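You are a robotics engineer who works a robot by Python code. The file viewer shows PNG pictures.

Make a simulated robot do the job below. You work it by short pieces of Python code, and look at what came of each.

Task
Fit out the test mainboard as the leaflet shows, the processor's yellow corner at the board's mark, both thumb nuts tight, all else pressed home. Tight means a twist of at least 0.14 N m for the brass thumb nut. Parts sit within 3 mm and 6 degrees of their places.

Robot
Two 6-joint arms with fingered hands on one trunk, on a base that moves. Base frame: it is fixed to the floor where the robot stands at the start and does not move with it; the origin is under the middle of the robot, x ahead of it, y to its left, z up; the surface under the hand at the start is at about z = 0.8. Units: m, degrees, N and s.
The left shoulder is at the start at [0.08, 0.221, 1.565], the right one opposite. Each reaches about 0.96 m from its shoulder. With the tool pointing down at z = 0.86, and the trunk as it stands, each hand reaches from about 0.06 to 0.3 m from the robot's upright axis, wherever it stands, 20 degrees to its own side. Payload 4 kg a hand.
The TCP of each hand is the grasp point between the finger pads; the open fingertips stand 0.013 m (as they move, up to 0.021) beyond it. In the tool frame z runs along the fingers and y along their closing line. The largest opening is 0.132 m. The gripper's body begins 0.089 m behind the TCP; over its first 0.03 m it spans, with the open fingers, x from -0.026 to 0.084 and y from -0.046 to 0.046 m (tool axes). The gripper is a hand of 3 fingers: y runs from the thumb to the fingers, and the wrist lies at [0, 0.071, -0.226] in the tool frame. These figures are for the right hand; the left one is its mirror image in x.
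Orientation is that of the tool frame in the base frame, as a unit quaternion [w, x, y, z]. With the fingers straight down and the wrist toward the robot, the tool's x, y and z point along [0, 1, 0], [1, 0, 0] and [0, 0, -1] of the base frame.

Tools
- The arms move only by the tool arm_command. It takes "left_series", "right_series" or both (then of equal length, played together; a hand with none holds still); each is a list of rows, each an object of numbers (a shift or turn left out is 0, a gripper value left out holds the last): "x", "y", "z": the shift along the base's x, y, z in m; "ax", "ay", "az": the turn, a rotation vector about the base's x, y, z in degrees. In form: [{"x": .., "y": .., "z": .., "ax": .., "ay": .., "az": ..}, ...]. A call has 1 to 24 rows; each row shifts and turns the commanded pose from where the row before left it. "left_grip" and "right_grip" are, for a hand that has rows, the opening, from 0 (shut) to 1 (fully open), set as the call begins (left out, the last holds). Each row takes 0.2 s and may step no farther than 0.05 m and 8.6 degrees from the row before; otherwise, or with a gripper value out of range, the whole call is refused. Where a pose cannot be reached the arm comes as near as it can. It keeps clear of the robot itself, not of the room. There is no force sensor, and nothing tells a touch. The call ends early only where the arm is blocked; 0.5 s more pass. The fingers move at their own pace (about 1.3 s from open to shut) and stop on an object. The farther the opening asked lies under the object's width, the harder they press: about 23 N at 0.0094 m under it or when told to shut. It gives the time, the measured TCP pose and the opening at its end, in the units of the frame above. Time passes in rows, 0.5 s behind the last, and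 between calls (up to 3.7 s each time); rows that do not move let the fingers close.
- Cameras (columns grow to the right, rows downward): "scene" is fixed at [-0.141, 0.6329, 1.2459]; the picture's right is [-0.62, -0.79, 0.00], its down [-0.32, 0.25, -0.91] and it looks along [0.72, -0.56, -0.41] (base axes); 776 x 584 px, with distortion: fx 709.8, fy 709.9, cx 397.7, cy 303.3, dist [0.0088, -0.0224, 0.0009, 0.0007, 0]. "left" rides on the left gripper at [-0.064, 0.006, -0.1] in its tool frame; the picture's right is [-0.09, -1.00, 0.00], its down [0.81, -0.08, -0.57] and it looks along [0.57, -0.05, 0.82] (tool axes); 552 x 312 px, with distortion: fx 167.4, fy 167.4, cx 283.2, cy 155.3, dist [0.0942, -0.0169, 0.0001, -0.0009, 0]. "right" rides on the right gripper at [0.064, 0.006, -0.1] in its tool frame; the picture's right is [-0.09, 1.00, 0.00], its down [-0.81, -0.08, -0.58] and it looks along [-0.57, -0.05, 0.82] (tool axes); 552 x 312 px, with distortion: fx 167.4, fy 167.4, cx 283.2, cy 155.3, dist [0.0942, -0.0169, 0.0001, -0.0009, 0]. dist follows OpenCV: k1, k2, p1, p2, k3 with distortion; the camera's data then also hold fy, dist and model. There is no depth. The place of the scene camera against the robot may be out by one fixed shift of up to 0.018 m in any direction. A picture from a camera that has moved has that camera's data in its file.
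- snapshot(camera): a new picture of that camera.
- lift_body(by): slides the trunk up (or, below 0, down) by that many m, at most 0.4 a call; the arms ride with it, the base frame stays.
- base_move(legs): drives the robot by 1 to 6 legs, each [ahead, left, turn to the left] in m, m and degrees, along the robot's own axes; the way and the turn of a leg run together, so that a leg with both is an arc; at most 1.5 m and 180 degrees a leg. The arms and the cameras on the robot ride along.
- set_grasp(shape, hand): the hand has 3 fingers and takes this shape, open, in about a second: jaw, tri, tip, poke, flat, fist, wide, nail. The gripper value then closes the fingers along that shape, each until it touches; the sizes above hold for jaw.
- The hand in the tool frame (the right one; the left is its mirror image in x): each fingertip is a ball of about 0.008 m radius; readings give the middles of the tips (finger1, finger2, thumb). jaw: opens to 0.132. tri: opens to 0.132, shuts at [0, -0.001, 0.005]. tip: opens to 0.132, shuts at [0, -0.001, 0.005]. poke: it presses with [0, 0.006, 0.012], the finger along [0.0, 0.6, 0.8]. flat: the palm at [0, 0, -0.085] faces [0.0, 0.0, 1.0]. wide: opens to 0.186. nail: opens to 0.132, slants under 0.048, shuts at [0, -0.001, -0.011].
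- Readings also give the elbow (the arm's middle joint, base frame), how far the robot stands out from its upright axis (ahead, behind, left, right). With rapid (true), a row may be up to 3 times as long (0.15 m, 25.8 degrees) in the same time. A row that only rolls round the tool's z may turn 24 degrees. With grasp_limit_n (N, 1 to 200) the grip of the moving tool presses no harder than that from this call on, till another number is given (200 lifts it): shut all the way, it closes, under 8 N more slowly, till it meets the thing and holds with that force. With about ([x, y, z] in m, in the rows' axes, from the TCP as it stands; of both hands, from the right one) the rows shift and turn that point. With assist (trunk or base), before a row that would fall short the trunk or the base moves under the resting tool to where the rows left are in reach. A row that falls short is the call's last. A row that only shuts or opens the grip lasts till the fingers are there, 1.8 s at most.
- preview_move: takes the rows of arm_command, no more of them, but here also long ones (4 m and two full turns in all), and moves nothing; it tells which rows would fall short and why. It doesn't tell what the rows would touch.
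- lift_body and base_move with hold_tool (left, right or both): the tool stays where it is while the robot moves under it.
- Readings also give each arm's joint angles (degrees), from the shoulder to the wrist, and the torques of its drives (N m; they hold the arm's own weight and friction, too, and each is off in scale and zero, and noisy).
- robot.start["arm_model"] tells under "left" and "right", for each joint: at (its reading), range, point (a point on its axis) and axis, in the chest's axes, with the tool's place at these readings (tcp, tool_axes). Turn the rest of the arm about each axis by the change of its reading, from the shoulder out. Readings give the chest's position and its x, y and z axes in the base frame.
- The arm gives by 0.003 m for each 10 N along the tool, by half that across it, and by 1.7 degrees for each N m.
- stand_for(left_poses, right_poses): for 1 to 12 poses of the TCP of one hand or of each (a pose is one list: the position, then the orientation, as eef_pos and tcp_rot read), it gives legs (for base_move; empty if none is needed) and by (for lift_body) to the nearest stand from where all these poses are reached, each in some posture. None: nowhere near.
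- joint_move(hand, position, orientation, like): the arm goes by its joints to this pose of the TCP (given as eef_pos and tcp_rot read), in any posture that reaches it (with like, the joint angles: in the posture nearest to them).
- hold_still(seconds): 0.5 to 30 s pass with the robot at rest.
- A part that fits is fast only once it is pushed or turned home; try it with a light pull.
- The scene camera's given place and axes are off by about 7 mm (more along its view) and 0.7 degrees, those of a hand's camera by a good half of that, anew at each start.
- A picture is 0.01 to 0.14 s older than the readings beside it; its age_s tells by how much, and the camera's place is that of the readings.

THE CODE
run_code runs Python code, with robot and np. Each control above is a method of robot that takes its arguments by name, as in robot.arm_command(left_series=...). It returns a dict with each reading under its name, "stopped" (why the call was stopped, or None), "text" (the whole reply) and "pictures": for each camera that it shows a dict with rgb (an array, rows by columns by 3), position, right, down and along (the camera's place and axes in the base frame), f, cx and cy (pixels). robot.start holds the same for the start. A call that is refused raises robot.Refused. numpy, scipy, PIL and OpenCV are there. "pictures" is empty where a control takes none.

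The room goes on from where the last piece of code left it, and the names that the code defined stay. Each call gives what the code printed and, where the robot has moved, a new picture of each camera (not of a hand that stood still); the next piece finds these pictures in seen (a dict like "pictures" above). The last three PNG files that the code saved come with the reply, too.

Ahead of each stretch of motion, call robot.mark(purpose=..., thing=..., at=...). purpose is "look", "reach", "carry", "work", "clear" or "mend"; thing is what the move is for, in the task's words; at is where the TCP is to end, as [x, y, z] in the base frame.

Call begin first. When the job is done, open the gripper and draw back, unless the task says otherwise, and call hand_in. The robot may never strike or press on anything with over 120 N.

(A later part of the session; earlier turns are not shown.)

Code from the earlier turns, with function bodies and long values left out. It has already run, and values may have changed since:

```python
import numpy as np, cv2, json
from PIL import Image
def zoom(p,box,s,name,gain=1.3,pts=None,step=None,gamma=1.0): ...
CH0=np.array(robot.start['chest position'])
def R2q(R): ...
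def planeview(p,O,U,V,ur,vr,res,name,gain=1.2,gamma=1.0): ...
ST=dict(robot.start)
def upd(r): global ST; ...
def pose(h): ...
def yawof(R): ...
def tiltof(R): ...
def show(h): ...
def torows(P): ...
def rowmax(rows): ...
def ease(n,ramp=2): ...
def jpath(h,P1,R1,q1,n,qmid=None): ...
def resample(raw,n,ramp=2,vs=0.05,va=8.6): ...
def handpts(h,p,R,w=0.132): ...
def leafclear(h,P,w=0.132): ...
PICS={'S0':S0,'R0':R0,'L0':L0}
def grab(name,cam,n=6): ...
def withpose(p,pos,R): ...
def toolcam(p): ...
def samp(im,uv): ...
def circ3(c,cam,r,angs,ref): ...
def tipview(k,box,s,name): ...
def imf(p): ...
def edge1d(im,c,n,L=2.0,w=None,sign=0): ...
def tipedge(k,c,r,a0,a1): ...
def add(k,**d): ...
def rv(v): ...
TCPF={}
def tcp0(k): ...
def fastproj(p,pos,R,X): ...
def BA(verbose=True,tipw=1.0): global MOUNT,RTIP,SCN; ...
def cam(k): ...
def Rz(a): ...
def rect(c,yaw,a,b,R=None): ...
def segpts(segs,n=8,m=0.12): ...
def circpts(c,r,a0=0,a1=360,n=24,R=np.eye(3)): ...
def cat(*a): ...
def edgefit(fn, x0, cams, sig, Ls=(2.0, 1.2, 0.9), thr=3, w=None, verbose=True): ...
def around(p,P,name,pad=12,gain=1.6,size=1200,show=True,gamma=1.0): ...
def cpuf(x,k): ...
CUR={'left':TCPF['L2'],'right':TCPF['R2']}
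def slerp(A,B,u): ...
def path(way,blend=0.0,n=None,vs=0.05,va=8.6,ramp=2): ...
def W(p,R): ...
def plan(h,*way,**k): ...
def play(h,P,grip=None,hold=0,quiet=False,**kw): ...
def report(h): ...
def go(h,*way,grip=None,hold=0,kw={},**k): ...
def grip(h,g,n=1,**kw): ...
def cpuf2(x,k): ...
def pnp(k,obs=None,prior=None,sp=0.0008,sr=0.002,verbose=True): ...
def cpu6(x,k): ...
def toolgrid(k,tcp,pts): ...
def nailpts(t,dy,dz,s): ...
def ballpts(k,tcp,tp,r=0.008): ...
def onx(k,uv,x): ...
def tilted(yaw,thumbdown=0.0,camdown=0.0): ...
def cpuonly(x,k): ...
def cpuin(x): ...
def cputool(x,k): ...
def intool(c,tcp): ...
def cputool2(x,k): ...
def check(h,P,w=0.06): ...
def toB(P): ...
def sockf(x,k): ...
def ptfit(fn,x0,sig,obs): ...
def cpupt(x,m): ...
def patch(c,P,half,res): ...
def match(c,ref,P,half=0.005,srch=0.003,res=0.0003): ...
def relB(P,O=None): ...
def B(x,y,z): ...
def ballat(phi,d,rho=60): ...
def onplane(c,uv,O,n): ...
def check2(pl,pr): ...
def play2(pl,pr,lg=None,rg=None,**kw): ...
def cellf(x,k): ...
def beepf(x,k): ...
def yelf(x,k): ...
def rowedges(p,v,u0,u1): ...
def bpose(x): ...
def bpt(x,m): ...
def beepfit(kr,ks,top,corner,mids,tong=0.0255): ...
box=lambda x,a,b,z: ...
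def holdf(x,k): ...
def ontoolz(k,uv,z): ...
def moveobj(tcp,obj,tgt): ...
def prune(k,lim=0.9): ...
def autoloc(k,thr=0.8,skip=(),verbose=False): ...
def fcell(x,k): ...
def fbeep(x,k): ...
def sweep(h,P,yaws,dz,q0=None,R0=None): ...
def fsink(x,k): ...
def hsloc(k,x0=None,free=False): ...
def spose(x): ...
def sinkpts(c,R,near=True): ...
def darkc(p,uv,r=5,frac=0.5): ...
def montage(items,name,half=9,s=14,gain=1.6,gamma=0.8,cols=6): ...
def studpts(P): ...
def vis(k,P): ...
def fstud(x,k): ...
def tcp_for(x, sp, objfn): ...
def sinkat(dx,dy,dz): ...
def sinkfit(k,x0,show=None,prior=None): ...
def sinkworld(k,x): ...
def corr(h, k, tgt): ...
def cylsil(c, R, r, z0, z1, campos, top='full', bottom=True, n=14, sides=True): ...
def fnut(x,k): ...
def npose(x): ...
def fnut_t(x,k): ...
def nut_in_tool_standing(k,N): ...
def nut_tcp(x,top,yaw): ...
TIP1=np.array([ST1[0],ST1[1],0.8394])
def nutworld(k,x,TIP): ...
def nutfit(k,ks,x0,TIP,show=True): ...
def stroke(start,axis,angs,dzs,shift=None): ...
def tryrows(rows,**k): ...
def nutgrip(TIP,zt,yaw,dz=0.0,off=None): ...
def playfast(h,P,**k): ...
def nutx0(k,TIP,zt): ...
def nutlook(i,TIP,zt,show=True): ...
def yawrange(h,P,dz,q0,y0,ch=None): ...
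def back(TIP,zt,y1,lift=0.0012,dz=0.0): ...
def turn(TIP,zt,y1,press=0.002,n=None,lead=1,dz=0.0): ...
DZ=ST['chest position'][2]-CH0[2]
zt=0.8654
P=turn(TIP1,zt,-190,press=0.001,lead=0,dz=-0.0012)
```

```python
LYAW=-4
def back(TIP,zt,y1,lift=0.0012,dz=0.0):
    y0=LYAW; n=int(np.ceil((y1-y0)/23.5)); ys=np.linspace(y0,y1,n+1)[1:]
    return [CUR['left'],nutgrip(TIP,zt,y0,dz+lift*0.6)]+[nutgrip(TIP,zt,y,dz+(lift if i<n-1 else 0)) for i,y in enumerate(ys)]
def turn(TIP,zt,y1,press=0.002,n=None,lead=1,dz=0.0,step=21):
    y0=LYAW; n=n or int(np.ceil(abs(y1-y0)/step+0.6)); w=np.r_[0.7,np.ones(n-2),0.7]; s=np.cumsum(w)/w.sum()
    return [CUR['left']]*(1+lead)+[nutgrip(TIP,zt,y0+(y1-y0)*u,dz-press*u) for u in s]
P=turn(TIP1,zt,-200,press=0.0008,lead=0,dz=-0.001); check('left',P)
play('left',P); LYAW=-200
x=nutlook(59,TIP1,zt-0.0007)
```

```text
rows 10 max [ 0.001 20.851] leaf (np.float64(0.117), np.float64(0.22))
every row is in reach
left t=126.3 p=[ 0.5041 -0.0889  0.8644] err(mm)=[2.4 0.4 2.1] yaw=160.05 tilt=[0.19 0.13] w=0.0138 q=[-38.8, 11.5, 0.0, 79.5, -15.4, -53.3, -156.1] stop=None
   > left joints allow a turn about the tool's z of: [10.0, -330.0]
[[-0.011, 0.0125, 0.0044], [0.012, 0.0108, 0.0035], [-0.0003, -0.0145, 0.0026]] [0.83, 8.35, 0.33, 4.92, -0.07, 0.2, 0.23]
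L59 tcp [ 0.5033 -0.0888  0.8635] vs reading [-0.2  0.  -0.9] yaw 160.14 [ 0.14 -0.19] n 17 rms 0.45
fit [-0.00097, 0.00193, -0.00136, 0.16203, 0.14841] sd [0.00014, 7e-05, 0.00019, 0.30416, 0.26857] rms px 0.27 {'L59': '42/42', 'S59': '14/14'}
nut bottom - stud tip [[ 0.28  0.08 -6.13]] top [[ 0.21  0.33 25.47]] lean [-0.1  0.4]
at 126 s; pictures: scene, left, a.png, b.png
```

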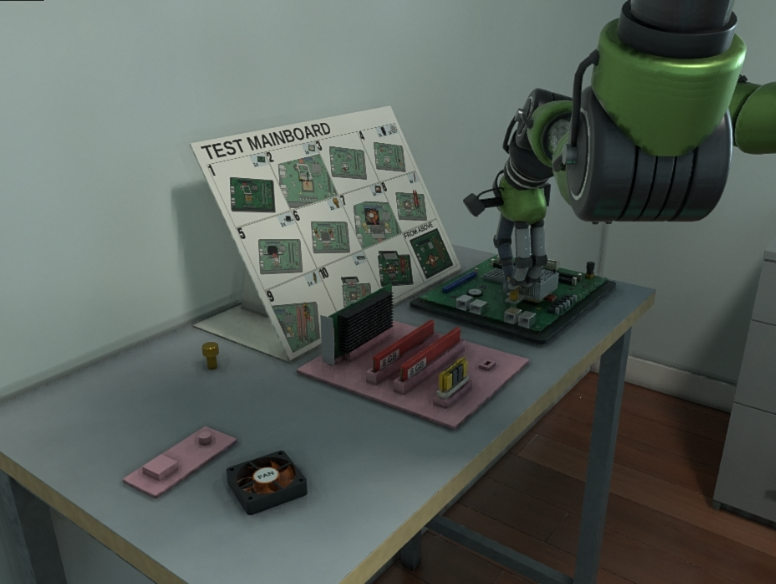

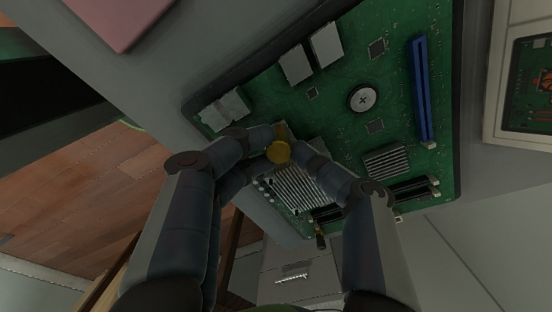

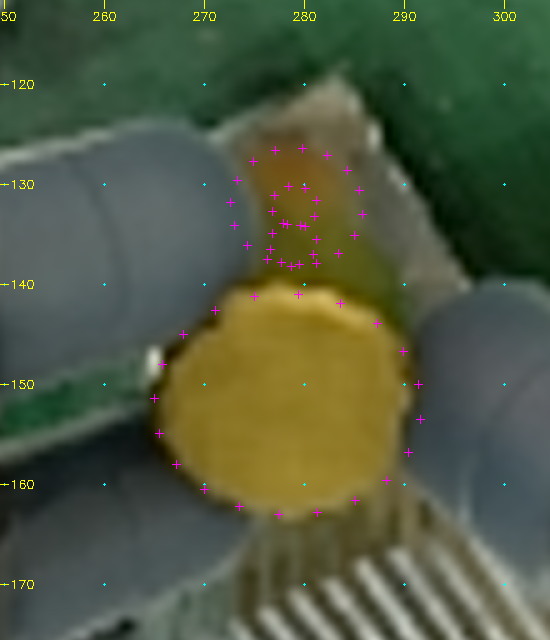

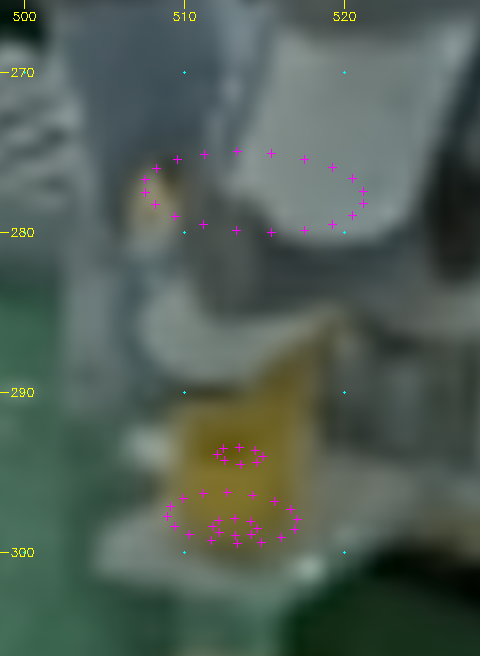

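```python
zt=0.8649
def back(TIP,zt,y1,lift=0.0025,dz=0.0):
    y0=LYAW; n=int(np.ceil((y1-y0)/23.5)); ys=np.linspace(y0,y1,n+1)[1:]
    return [CUR['left'],nutgrip(TIP,zt,y0,dz+lift-0.0012)]+[nutgrip(TIP,zt,y,dz+lift*min(1,(n-1-i)/2)) for i,y in enumerate(ys)]
P=back(TIP1,zt,134,dz=0.0003); check('left',P)
play('left',P,grip=0.022/0.132); LYAW=134
x=nutlook(60,TIP1,zt)
```

```text
rows 16 max [ 0.003 22.267] leaf (np.float64(0.118), np.float64(0.221))
every row is in reach
left t=130.1 p=[ 0.503  -0.0895  0.8657] err(mm)=[1.9 0.3 1.8] yaw=134.52 tilt=[ 0.15 -0.68] w=0.0218 q=[-34.8, 10.8, 0.0, 80.6, 9.2, -51.5, 166.2] stop=None
   > left joints allow a turn about the tool's z of: [340.0, 0.0]
[[-0.0127, 0.018, 0.0053], [0.0119, 0.0189, 0.0055], [0.0004, -0.0176, 0.0032]] [0.06, 10.46, 0.19, 5.47, 0.16, 1.44, 0.39]
L60 tcp [ 0.5021 -0.0893  0.8643] vs reading [-0.7  0.6 -1. ] yaw 134.43 [ 0.22 -0.96] n 16 rms 0.54
fit [-0.00123, 0.00146, -0.0005, -1.44105, -0.13321] sd [0.00013, 8e-05, 0.00018, 0.25816, 0.2407] rms px 0.25 {'L60': '42/42', 'S60': '14/14'}
nut bottom - stud tip [[-0.09  0.33 -6.26]] top [[ 0.26  0.15 25.33]] lean [ 0.6 -0.3]
at 130 s; pictures: scene, left, a.png, b.png
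```

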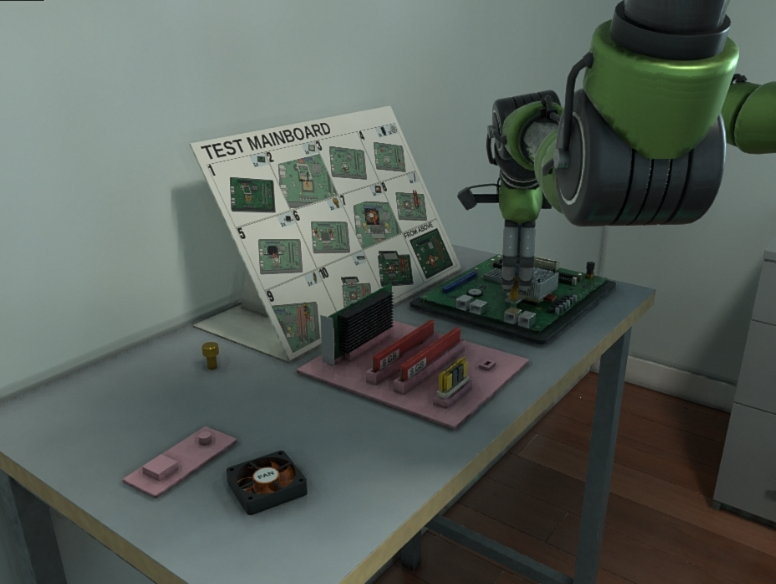

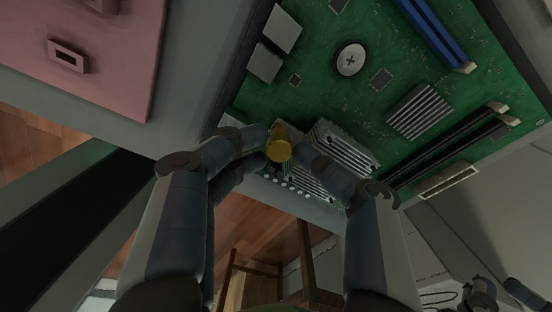

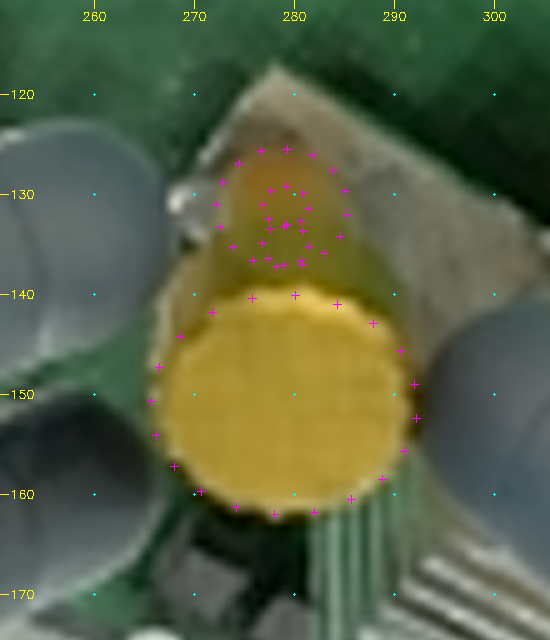

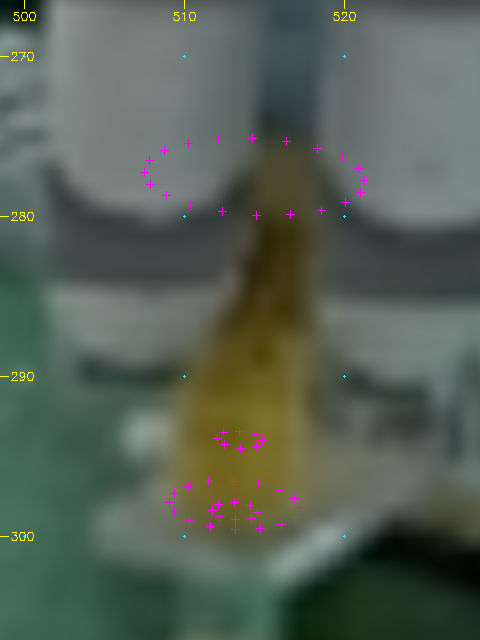

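```python
zt=0.8647
def tq(n=1):
    return ST['left_joint torques']
P=turn(TIP1,zt,-10,press=0.0008,dz=0.0005); 
play('left',P,grip=0.0,grasp_limit_n=15); LYAW=-10
x=nutlook(61,TIP1,zt-0.0004)
```

```text
left t=132.7 p=[ 0.499  -0.0866  0.8637] err(mm)=[0.4 0.6 0.6] yaw=350.18 tilt=[-0.56  0.13] w=0.0138 q=[-33.1, 37.8, 0.0, 38.3, 16.2, -113.1, 24.6] stop=None
   > left joints allow a turn about the tool's z of: [200.0, -140.0]
[[-0.0119, 0.0134, 0.0042], [0.0123, 0.012, 0.0047], [0.0002, -0.012, 0.003]] [-0.43, 17.82, 0.35, 4.99, 0.34, 0.42, 0.05]
L61 tcp [ 0.4992 -0.0866  0.8634] vs reading [ 0.3 -0.2 -0.3] yaw 350.09 [-0.6  0.1] n 3 rms 0.48
fit [3e-05, 0.00231, 0.00044, 0.22075, -0.52912] sd [0.00013, 8e-05, 0.00018, 0.29493, 0.26383] rms px 0.30 {'L61': '42/42', 'S61': '14/14'}
nut bottom - stud tip [[-0.64  0.68 -8.09]] top [[-0.09  0.75 23.51]] lean [1.  0.1]
at 133 s; pictures: scene, left, a.png, b.png
```

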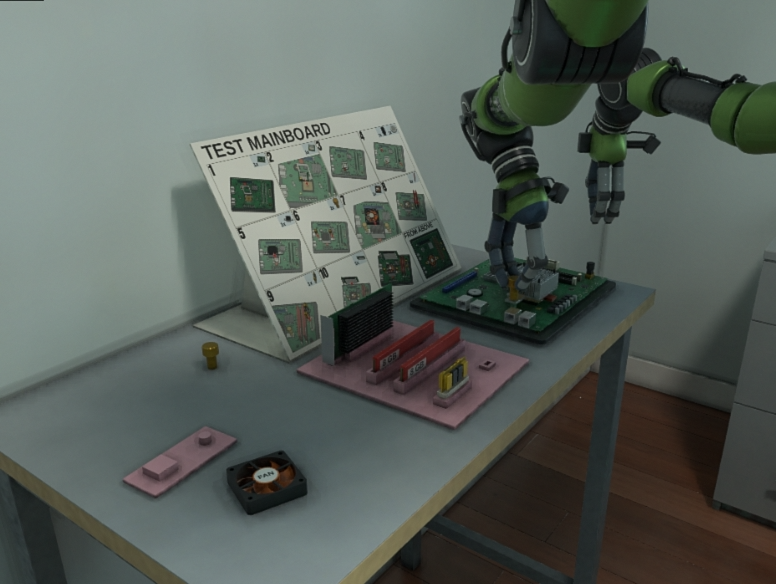

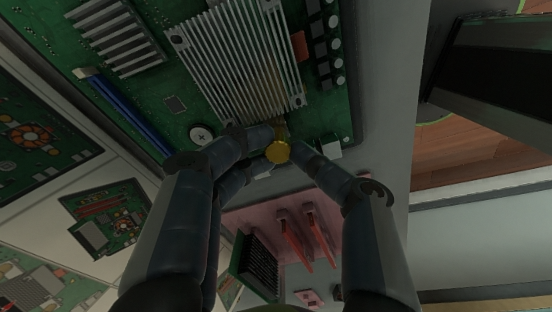

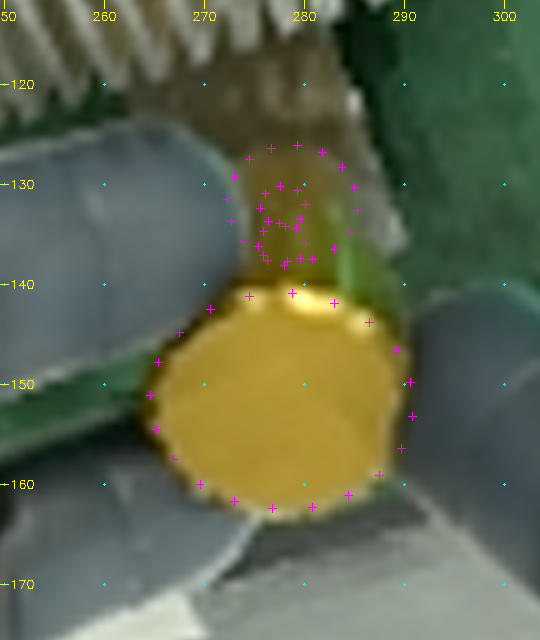

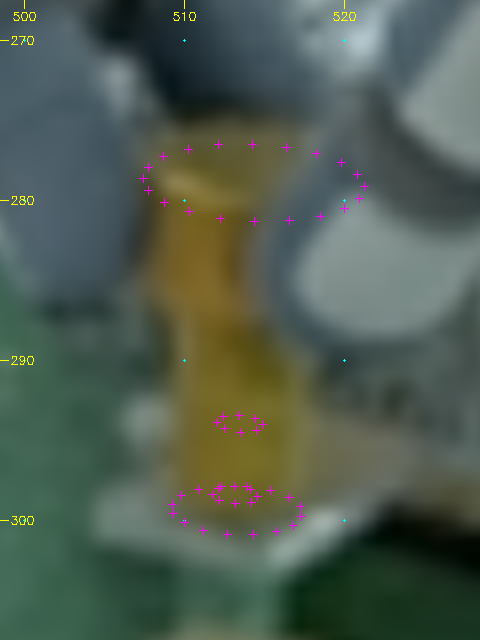

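```python
P=turn(TIP1,zt,-110,press=0.0003,dz=-0.0003,lead=0)
play('left',P); LYAW=-110
x=nutlook(62,TIP1,zt-0.0007)
```

```text
left t=134.5 p=[ 0.5033 -0.0849  0.8634] err(mm)=[1.9 1.7 0.6] yaw=250.41 tilt=[-0.15  0.49] w=0.0138 q=[-43.2, 28.2, 0.0, 54.8, -37.0, -99.5, -67.2] stop=None
   > left joints allow a turn about the tool's z of: [100.0, -240.0]
[[-0.0119, 0.0134, 0.0042], [0.0125, 0.0111, 0.0045], [0.0002, -0.012, 0.003]] [-1.02, 14.03, 0.49, 5.33, 0.14, 0.03, 0.03]
L62 tcp [ 0.5034 -0.0854  0.8634] vs reading [ 0.2 -0.5  0.3] yaw 250.47 [-0.05  0.4 ] n 9 rms 0.39
fit [-0.00125, 0.00241, -0.00159, -0.26362, -0.50885] sd [0.00016, 8e-05, 0.00021, 0.24985, 0.23842] rms px 0.24 {'L62': '42/42', 'S62': '14/14'}
nut bottom - stud tip [[-0.49  0.72 -6.06]] top [[-0.21  0.45 25.54]] lean [ 0.5 -0.5]
at 134 s; pictures: scene, left, a.png, b.png
```

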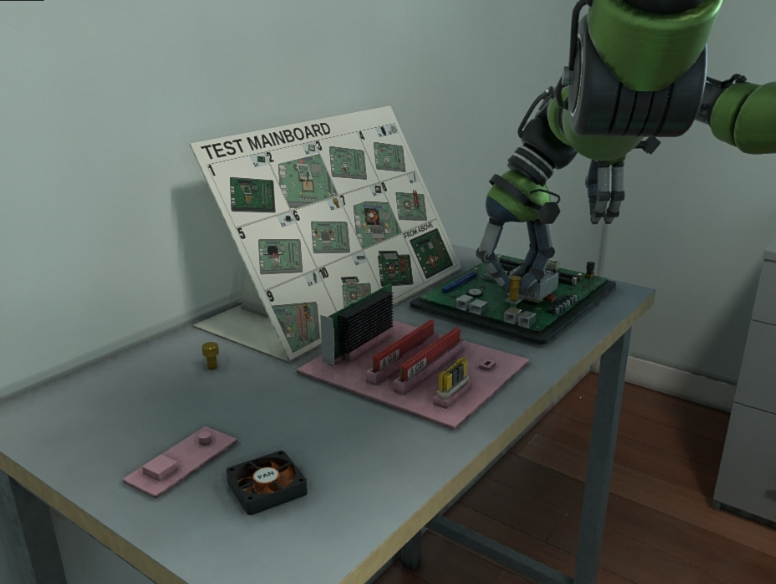

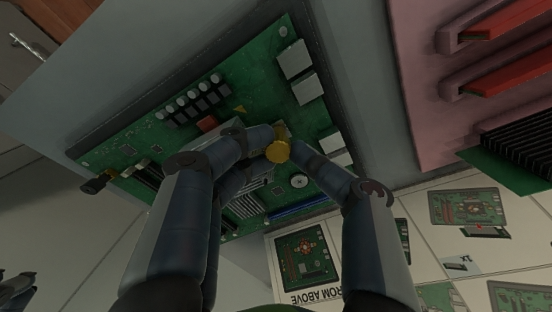

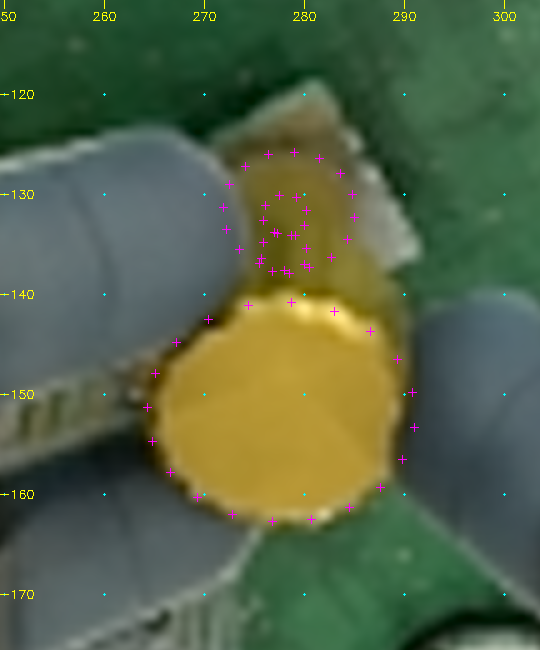

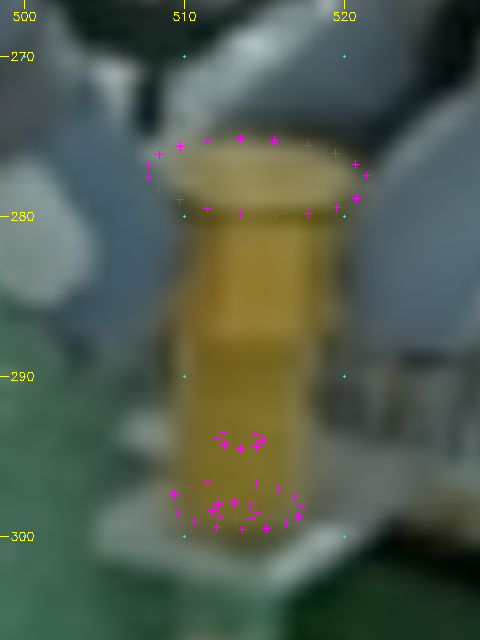

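```python
P=turn(TIP1,zt,-195,press=0.0003,dz=-0.0006,lead=0)
play('left',P); LYAW=-195
x=nutlook(63,TIP1,zt-0.0007)
```

```text
left t=136.0 p=[ 0.5041 -0.0901  0.864 ] err(mm)=[ 2.3 -0.9  1.5] yaw=165.21 tilt=[0.59 0.17] w=0.0138 q=[-39.7, 11.9, 0.0, 78.8, -19.9, -54.7, -148.8] stop=None
   > left joints allow a turn about the tool's z of: [10.0, -330.0]
[[-0.0119, 0.0134, 0.0042], [0.0125, 0.0111, 0.0045], [0.0002, -0.012, 0.003]] [1.57, 8.09, 0.1, 4.98, -0.33, 0.07, 0.12]
L63 tcp [ 0.5039 -0.0891  0.8626] vs reading [-0.5  0.2 -1.4] yaw 165.33 [ 0.42 -0.14] n 16 rms 0.40
fit [-0.00029, 0.00211, -7e-05, -0.25127, -0.67002] sd [0.00016, 8e-05, 0.00022, 0.27766, 0.28632] rms px 0.30 {'L63': '42/42', 'S63': '14/14'}
nut bottom - stud tip [[ 0.28 -0.45 -8.38]] top [[ 0.01 -0.7  23.21]] lean [-0.5 -0.5]
at 136 s; pictures: scene, left, a.png, b.png
```

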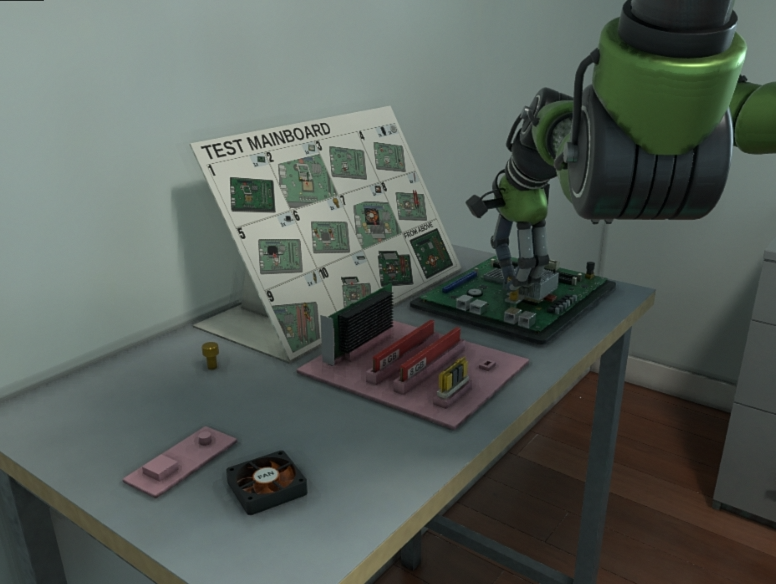

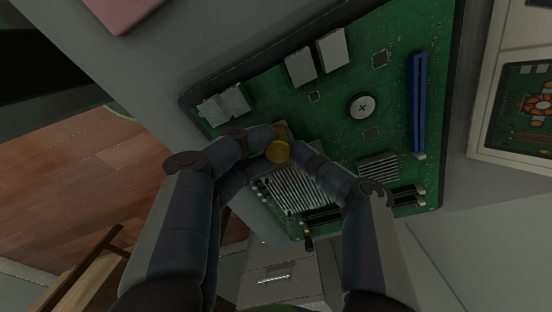

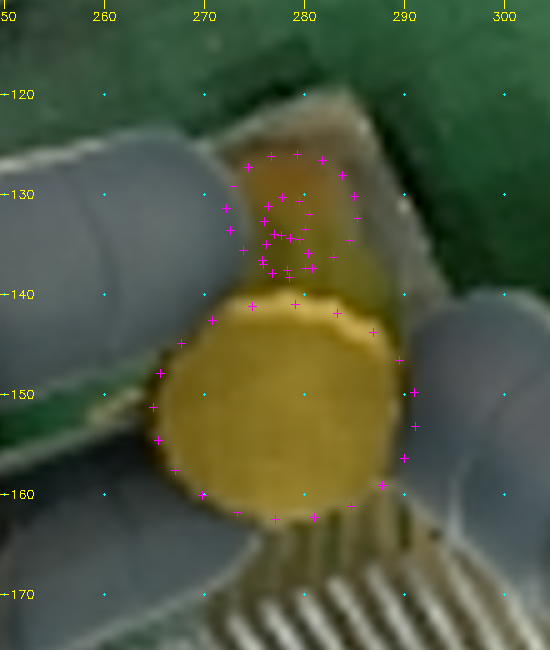

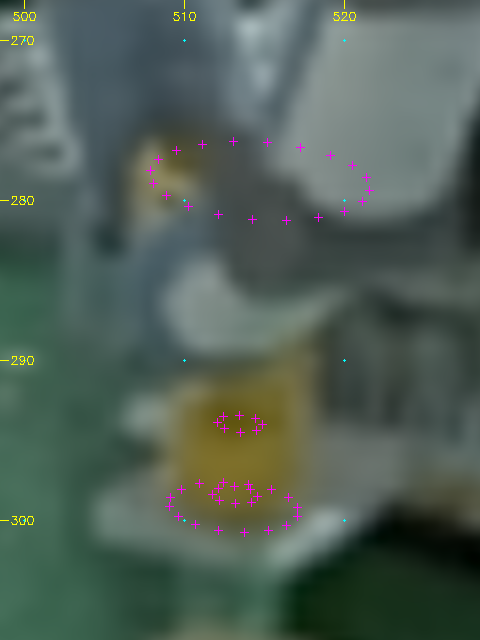

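```python
def nutz(k,TIP,z0):
    P,R=TCPF[k]; d=cam(k)['position']-TIP; a=np.degrees(np.arctan2(d[1],d[0]))
    def f(x,kk): return circpts(np.array([TIP[0]+x[0],TIP[1]+x[1],x[2]]),0.0097,a+140,a+220,n=14)
    # along-view lateral is fixed, so the far rim gives the height
    x=edgefit(f,[0,0,z0],{k:cam(k)},[1e-5,1e-5,0.003],Ls=(1.3,1.0),verbose=False); return (x[2]-TIP[2])*1e3
for i in range(53,64):
    k='L%d'%i; print(k,round(yawof(TCPF[k][1])),round(nutz(k,TIP1,0.8645),2),round((TCPF[k][0][2]-TIP1[2])*1e3,2))
tiles=[]
for i in (54,56,58,61,62,59,63):
    zoom(cam('S%d'%i),(502,270,526,305),10,'t.png',gain=1.7,gamma=0.8); tiles.append(np.array(Image.open('t.png')))
Image.fromarray(np.hstack(tiles)).save('a.png')
for i in (54,56,62):
    im=PICS['S%d'%i]['f32']; y=(im[272:303,513:516,0]-im[272:303,513:516,2]).mean(1); print(i,y.round(0).astype(int).tolist()); print('  ',im[272:303,513:516].mean((1,2)).round(0).astype(int).tolist())
```

```text
L53 128 26.45 23.55
L54 27 26.15 22.92
L55 130 26.19 26.97
L56 24 25.7 25.21
L57 134 25.46 27.28
L58 356 25.48 25.14
L59 160 24.91 24.11
L60 134 24.9 24.86
L61 350 25.38 23.97
L62 250 24.87 23.96
L63 165 24.13 23.16
54 [-12, -8, 4, 21, 33, 37, 40, 43, 45, 46, 45, 45, 45, 45, 44, 41, 39, 39, 40, 42, 43, 42, 41, 41, 40, 37, 29, 18, 8, 2, -4]
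   [80, 80, 67, 61, 60, 60, 61, 51, 43, 41, 40, 40, 41, 42, 42, 36, 30, 33, 36, 38, 41, 39, 37, 37, 37, 37, 36, 27, 32, 40, 59]
56 [-11, -7, 4, 20, 32, 37, 42, 47, 50, 49, 48, 48, 49, 49, 49, 46, 44, 42, 42, 43, 43, 42, 42, 41, 41, 38, 31, 20, 9, 2, -3]
   [65, 59, 45, 60, 59, 58, 60, 65, 52, 41, 42, 43, 43, 44, 45, 42, 38, 37, 38, 40, 43, 40, 37, 39, 40, 40, 39, 33, 36, 42, 49]
62 [-11, -9, -3, 10, 24, 32, 34, 35, 39, 44, 49, 51, 52, 53, 52, 50, 46, 43, 42, 43, 44, 44, 44, 44, 44, 42, 39, 30, 17, 5, -3]
   [54, 40, 29, 36, 59, 58, 57, 56, 39, 46, 48, 48, 48, 48, 49, 49, 39, 35, 37, 38, 41, 42, 40, 41, 40, 40, 39, 37, 29, 35, 50]
at 136 s; pictures: t.png, a.png
```

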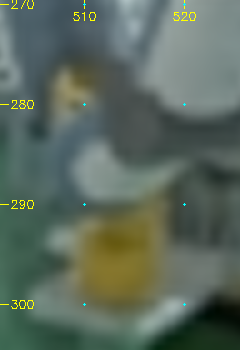

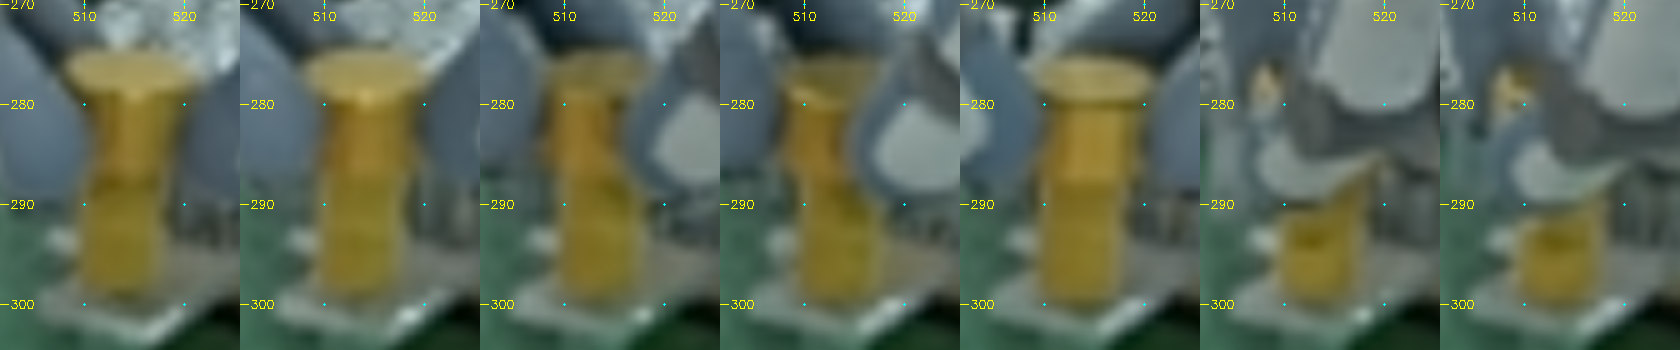

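```python
zt=0.8642
P=back(TIP1,zt,134,dz=0.0003)
play('left',P,grip=0.022/0.132); LYAW=134
def nutlook(i,TIP,zt,show=True):
    k='L%d'%i; s='S%d'%i; grab(k,'left',10); grab(s,'scene',16); print('tips',ST['left_fingertips'],'tq',ST['left_joint torques'])
    autoloc(k,skip=('yel','hold_c','mark'),thr=0.75); P,R=TCPF[k]
    print('nut top',round(nutz(k,TIP,zt),2),'axis in tool',((R.T@(np.array([TIP[0],TIP[1],zt])-P))*1e3).round(1))
    if show:
        zoom(cam(k),(250,115,310,175),11,'a.png',gain=1.7,gamma=0.8); around(cam(s),[TIP+[0,0,0.028],TIP-[0,0,0.01]],'b.png',pad=12,gain=1.6,size=700,gamma=0.8,show=False)
nutlook(64,TIP1,zt,False)
P=turn(TIP1,zt,20,press=0.0008,dz=0.0003)
play('left',P,grip=0.0,grasp_limit_n=18); LYAW=20
nutlook(65,TIP1,zt-0.0003)
```

```text
left t=139.5 p=[ 0.5042 -0.0902  0.865 ] err(mm)=[ 3.1 -0.4  1.8] yaw=134.31 tilt=[ 0.07 -0.47] w=0.0223 q=[-34.7, 10.9, 0.0, 80.2, 9.3, -51.5, 165.9] stop=None
   > left joints allow a turn about the tool's z of: [340.0, 0.0]
tips [[-0.0119, 0.0176, 0.0039], [0.0117, 0.0155, 0.0035], [0.0003, -0.0156, 0.0015]] tq [0.54, 10.27, 0.25, 6.03, -0.12, 0.94, 0.21]
L64 tcp [ 0.5032 -0.0896  0.8633] vs reading [-0.2 -0.4 -0.8] yaw 134.28 [ 0.11 -0.79] n 15 rms 0.47
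nut top 24.31 axis in tool [-0.4  2.4 -0.9]
left t=142.3 p=[ 0.4997 -0.0871  0.8632] err(mm)=[1.4 1.1 0.8] yaw=20.20 tilt=[-0.32 -0.06] w=0.0150 q=[-30.3, 31.6, 0.0, 49.0, 31.3, -106.2, 52.5] stop=None
   > left joints allow a turn about the tool's z of: [230.0, -110.0]
tips [[-0.013, 0.0129, 0.0036], [0.0122, 0.0121, 0.0043], [-0.0004, -0.0133, 0.0015]] tq [1.31, 16.43, 0.21, 5.3, -0.26, 0.18, 0.23]
L65 tcp [ 0.4992 -0.0878  0.8626] vs reading [-0.3 -0.2 -0.4] yaw 20.21 [-0.4  -0.01] n 8 rms 0.39
nut top 24.14 axis in tool [-0.7  2.5 -1.3]
at 142 s; pictures: scene, left, a.png, b.png
```

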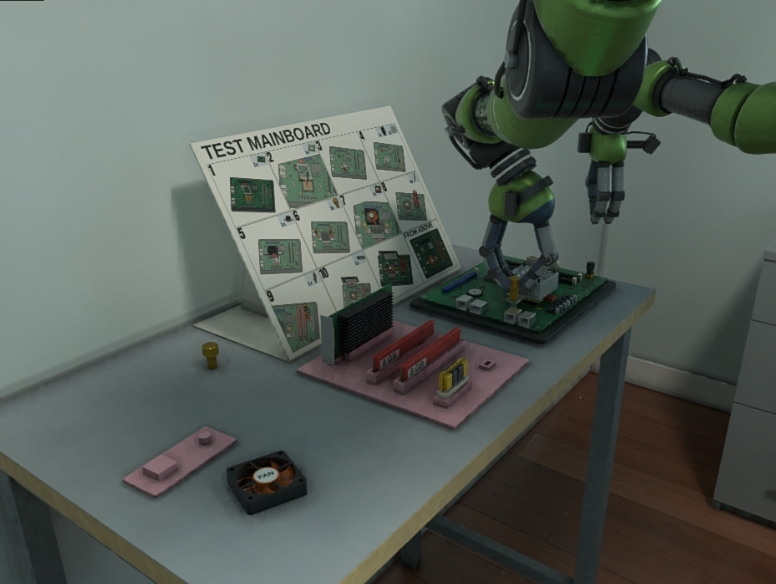

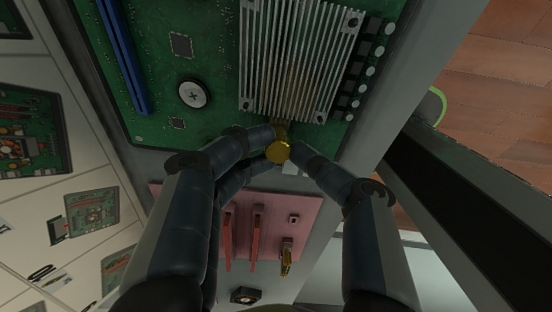

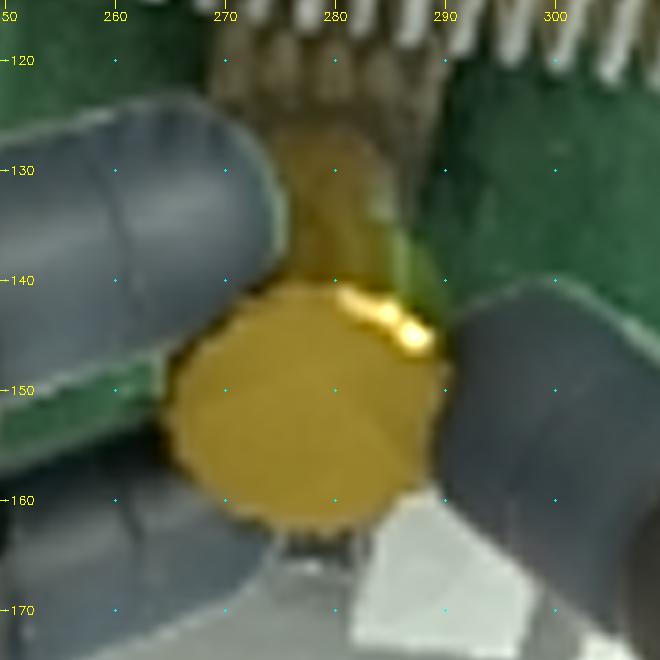

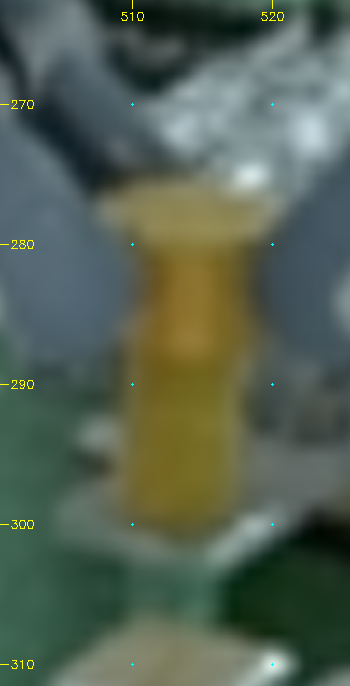

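```python
P=turn(TIP1,zt,-110,press=0.0003,dz=-0.0005,lead=0)
play('left',P); LYAW=-110
nutlook(66,TIP1,zt-0.0005)
```

```text
left t=144.3 p=[ 0.5039 -0.0857  0.8629] err(mm)=[2.5 0.9 0.8] yaw=250.66 tilt=[-0.11  0.72] w=0.0149 q=[-43.3, 28.2, 0.0, 54.6, -37.1, -99.6, -67.0] stop=None
   > left joints allow a turn about the tool's z of: [100.0, -240.0]
tips [[-0.013, 0.0129, 0.0036], [0.0122, 0.0108, 0.0044], [-0.0004, -0.0133, 0.0015]] tq [-1.6, 14.29, 0.23, 5.11, 0.15, 0.07, 0.09]
L66 tcp [ 0.5034 -0.0854  0.8634] vs reading [-0.6 -0.   0.7] yaw 250.54 [-0.04  0.68] n 7 rms 0.32
nut top 24.84 axis in tool [-0.8  2.7 -0.3]
at 144 s; pictures: scene, left, a.png, b.png
```

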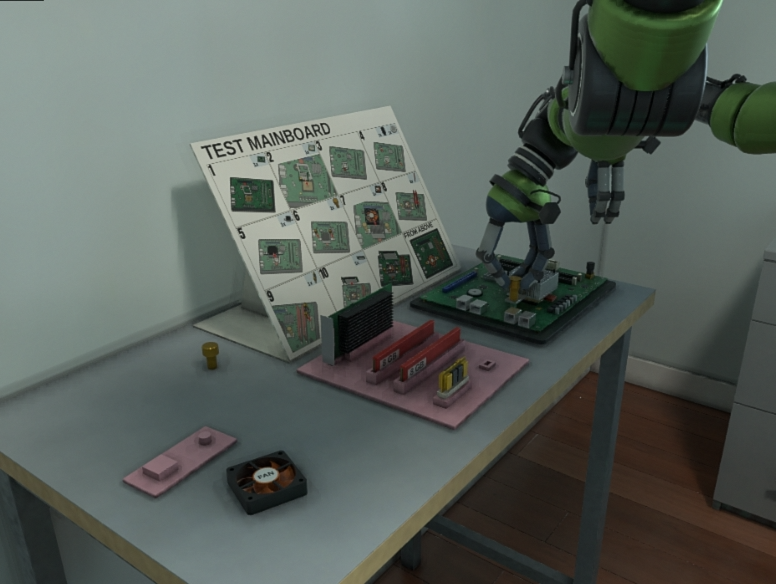

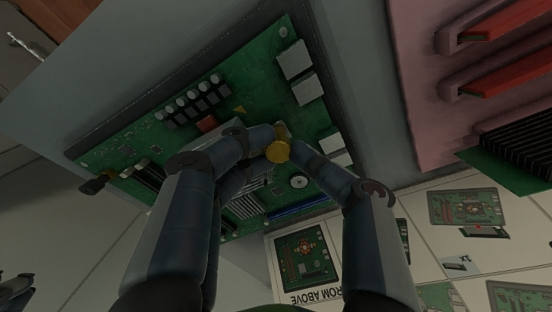

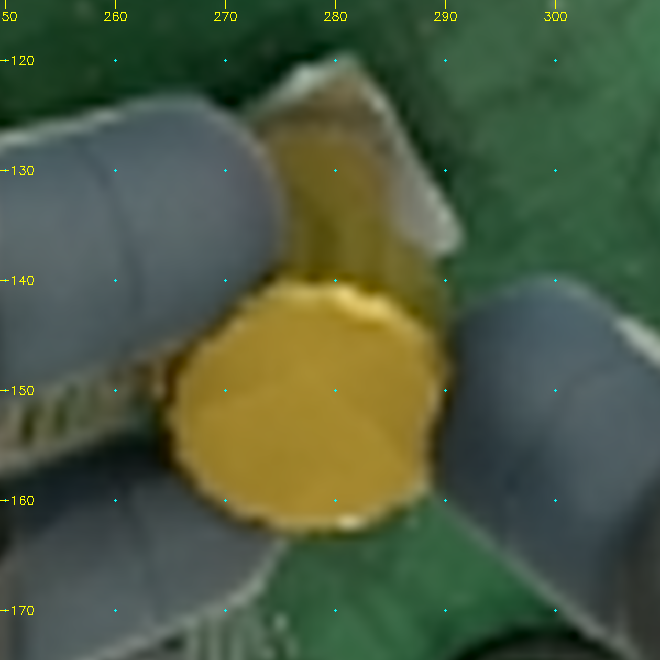

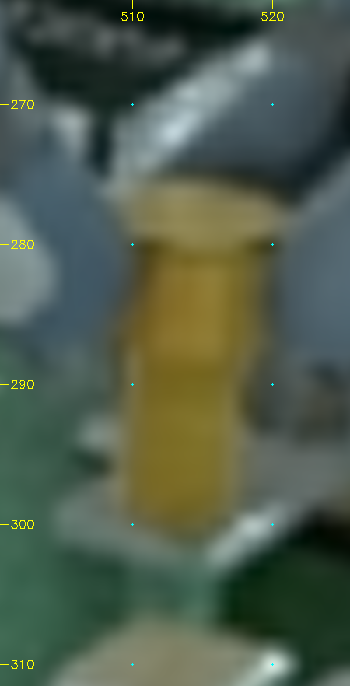

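```python
grab('S66','scene',60); 
def prof(k,u0=512,u1=516,v0=272,v1=305):
    im=PICS[k]['f32']; return (im[v0:v1,u0:u1,0]-im[v0:v1,u0:u1,2]).mean(1), im[v0:v1,u0:u1].mean((1,2))
for k in ('S54','S56','S62','S65','S66'):
    a,b=prof(k); print(k,a.round(0).astype(int).tolist()); print('    ',b.round(0).astype(int).tolist())
tiles=[]
for i in (54,56,62,65,66):
    zoom(cam('S%d'%i),(502,270,526,306),13,'t.png',gain=1.9,gamma=0.8); tiles.append(np.array(Image.open('t.png')))
Image.fromarray(np.hstack(tiles)).save('a.png')
tiles=[]
for i in (62,66):
    zoom(cam('L%d'%i),(258,115,300,168),16,'t.png',gain=1.9,gamma=0.8); tiles.append(np.array(Image.open('t.png')))
Image.fromarray(np.hstack(tiles)).save('t.png')
```

```text
S54 [-12, -8, 4, 21, 32, 37, 39, 41, 43, 43, 42, 42, 42, 42, 41, 39, 38, 38, 40, 42, 42, 42, 41, 41, 40, 37, 29, 18, 8, 1, -4, -7, -9]
     [78, 75, 62, 60, 60, 60, 60, 48, 40, 39, 38, 39, 39, 40, 41, 35, 29, 33, 35, 38, 41, 39, 37, 37, 37, 37, 37, 29, 33, 42, 58, 52, 36]
S56 [-11, -8, 4, 20, 31, 37, 42, 46, 48, 47, 46, 47, 47, 48, 48, 45, 43, 42, 42, 43, 43, 42, 42, 42, 41, 39, 31, 20, 9, 2, -3, -6, -8]
     [61, 53, 42, 59, 59, 58, 60, 63, 47, 39, 40, 41, 41, 42, 43, 41, 37, 37, 38, 40, 42, 40, 37, 39, 39, 39, 39, 34, 36, 44, 50, 42, 34]
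S62 [-11, -9, -3, 9, 23, 31, 34, 34, 37, 42, 47, 49, 50, 51, 51, 49, 46, 43, 42, 43, 44, 44, 44, 44, 44, 42, 39, 30, 17, 5, -3, -7, -8]
     [58, 45, 34, 37, 59, 57, 56, 54, 36, 43, 45, 45, 45, 46, 47, 47, 39, 35, 36, 38, 41, 41, 40, 41, 40, 40, 39, 38, 30, 37, 51, 44, 35]
S65 [-14, -11, -6, 5, 19, 29, 34, 36, 39, 42, 45, 46, 47, 49, 49, 48, 45, 41, 40, 40, 41, 42, 41, 41, 41, 41, 38, 33, 22, 9, -1, -6, -8]
     [79, 60, 40, 42, 55, 56, 56, 56, 47, 41, 41, 41, 42, 43, 44, 45, 39, 33, 35, 36, 39, 39, 38, 38, 38, 38, 37, 35, 32, 36, 46, 40, 33]
S66 [-15, -13, -8, 4, 18, 28, 32, 33, 35, 39, 43, 46, 47, 49, 49, 48, 46, 44, 43, 43, 44, 45, 44, 44, 44, 43, 41, 34, 23, 9, -2, -7, -9]
     [80, 56, 38, 32, 52, 55, 54, 54, 43, 37, 43, 43, 43, 43, 45, 46, 41, 36, 37, 38, 41, 42, 41, 41, 40, 40, 38, 36, 36, 38, 46, 41, 34]
at 144 s; pictures: a.png, t.png
```

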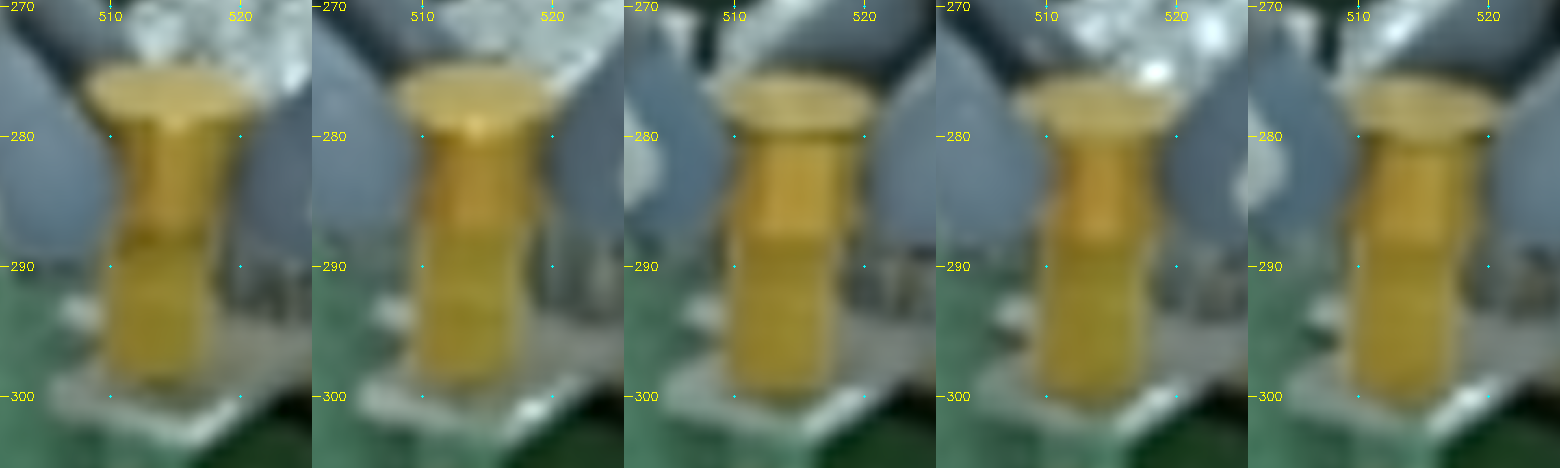

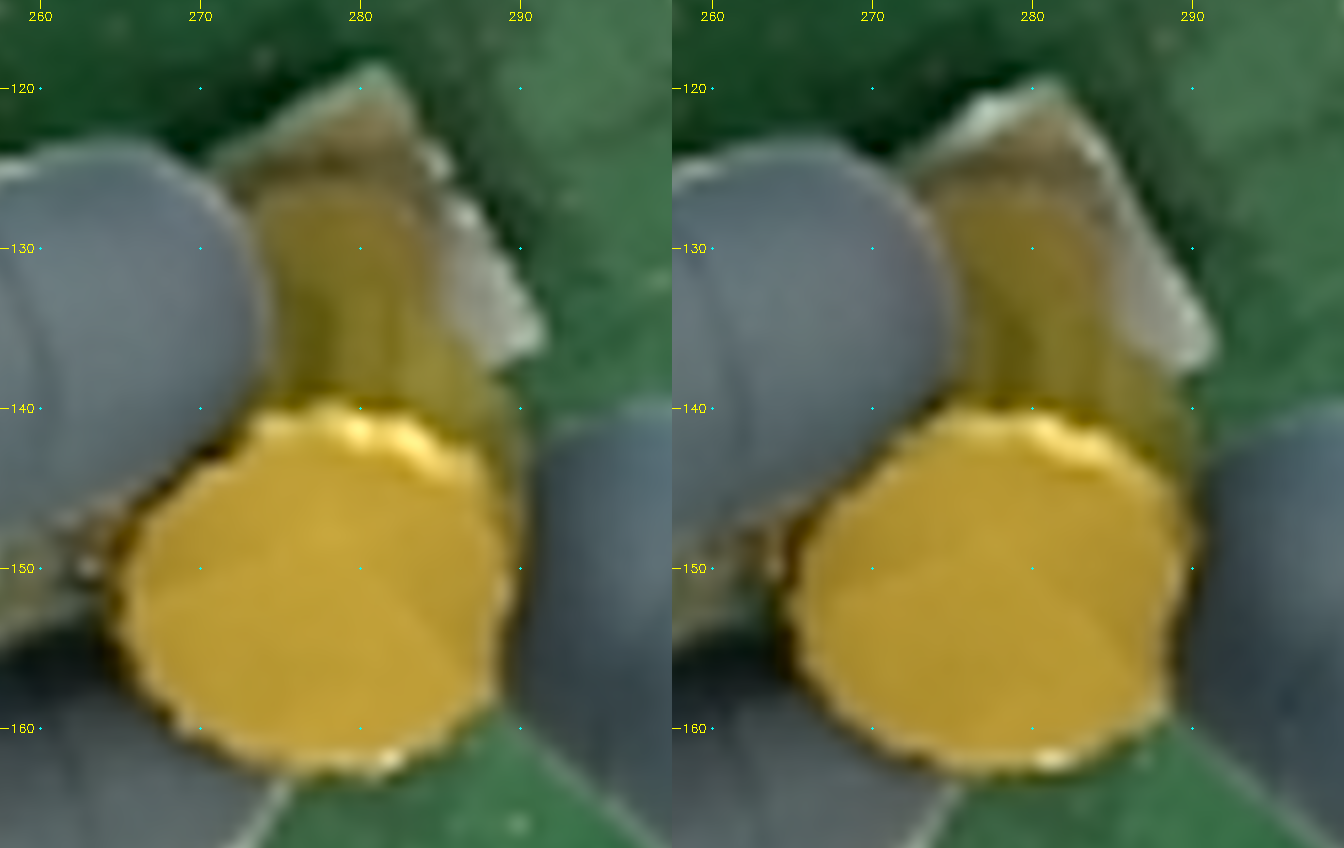

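```python
P=turn(TIP1,zt,-195,press=0.0002,dz=-0.0008,lead=0)
play('left',P); LYAW=-195
nutlook(67,TIP1,zt-0.0005)
grab('S67','scene',60)
for k in ('S59','S63','S66','S67'):
    a,b=prof(k,v0=294); print(k,a.round(1).tolist(),b.round(0).tolist())
```

```text
left t=145.8 p=[ 0.503  -0.089   0.8636] err(mm)=[1.2 0.2 1.7] yaw=165.46 tilt=[ 0.39 -0.13] w=0.0143 q=[-39.6, 11.7, 0.0, 79.0, -19.7, -54.6, -148.8] stop=None
   > left joints allow a turn about the tool's z of: [10.0, -330.0]
tips [[-0.013, 0.0129, 0.0036], [0.0122, 0.0108, 0.0044], [-0.0004, -0.0133, 0.0015]] tq [0.1, 9.55, 0.41, 6.28, 0.12, 0.41, 0.26]
L67 tcp [ 0.5038 -0.0889  0.8625] vs reading [ 0.4  0.2 -0.6] yaw 165.43 [ 0.38 -0.43] n 17 rms 0.39
nut top 23.71 axis in tool [-0.7  2.4 -1.3]
S59 [40.0, 42.0, 42.900001525878906, 41.29999923706055, 35.900001525878906, 25.5, 12.699999809265137, 2.5, -3.799999952316284, -7.199999809265137, -8.300000190734863] [33.0, 41.0, 41.0, 41.0, 39.0, 37.0, 33.0, 40.0, 49.0, 42.0, 34.0]
S63 [37.79999923706055, 40.20000076293945, 42.0, 42.0, 38.5, 29.799999237060547, 16.899999618530273, 5.0, -2.799999952316284, -6.699999809265137, -8.0] [30.0, 37.0, 41.0, 40.0, 39.0, 37.0, 34.0, 42.0, 49.0, 41.0, 32.0]
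S66 [44.400001525878906, 44.20000076293945, 43.900001525878906, 43.0, 40.5, 34.099998474121094, 22.700000762939453, 8.899999618530273, -1.7999999523162842, -7.099999904632568, -8.800000190734863] [41.0, 41.0, 40.0, 40.0, 38.0, 36.0, 36.0, 38.0, 46.0, 41.0, 34.0]
S67 [37.20000076293945, 39.20000076293945, 41.099998474121094, 41.79999923706055, 39.900001525878906, 33.900001525878906, 22.899999618530273, 9.199999809265137, -1.2000000476837158, -6.400000095367432, -8.100000381469727] [31.0, 33.0, 41.0, 41.0, 38.0, 36.0, 37.0, 43.0, 46.0, 39.0, 32.0]
at 146 s; pictures: scene, left, a.png, b.png
```

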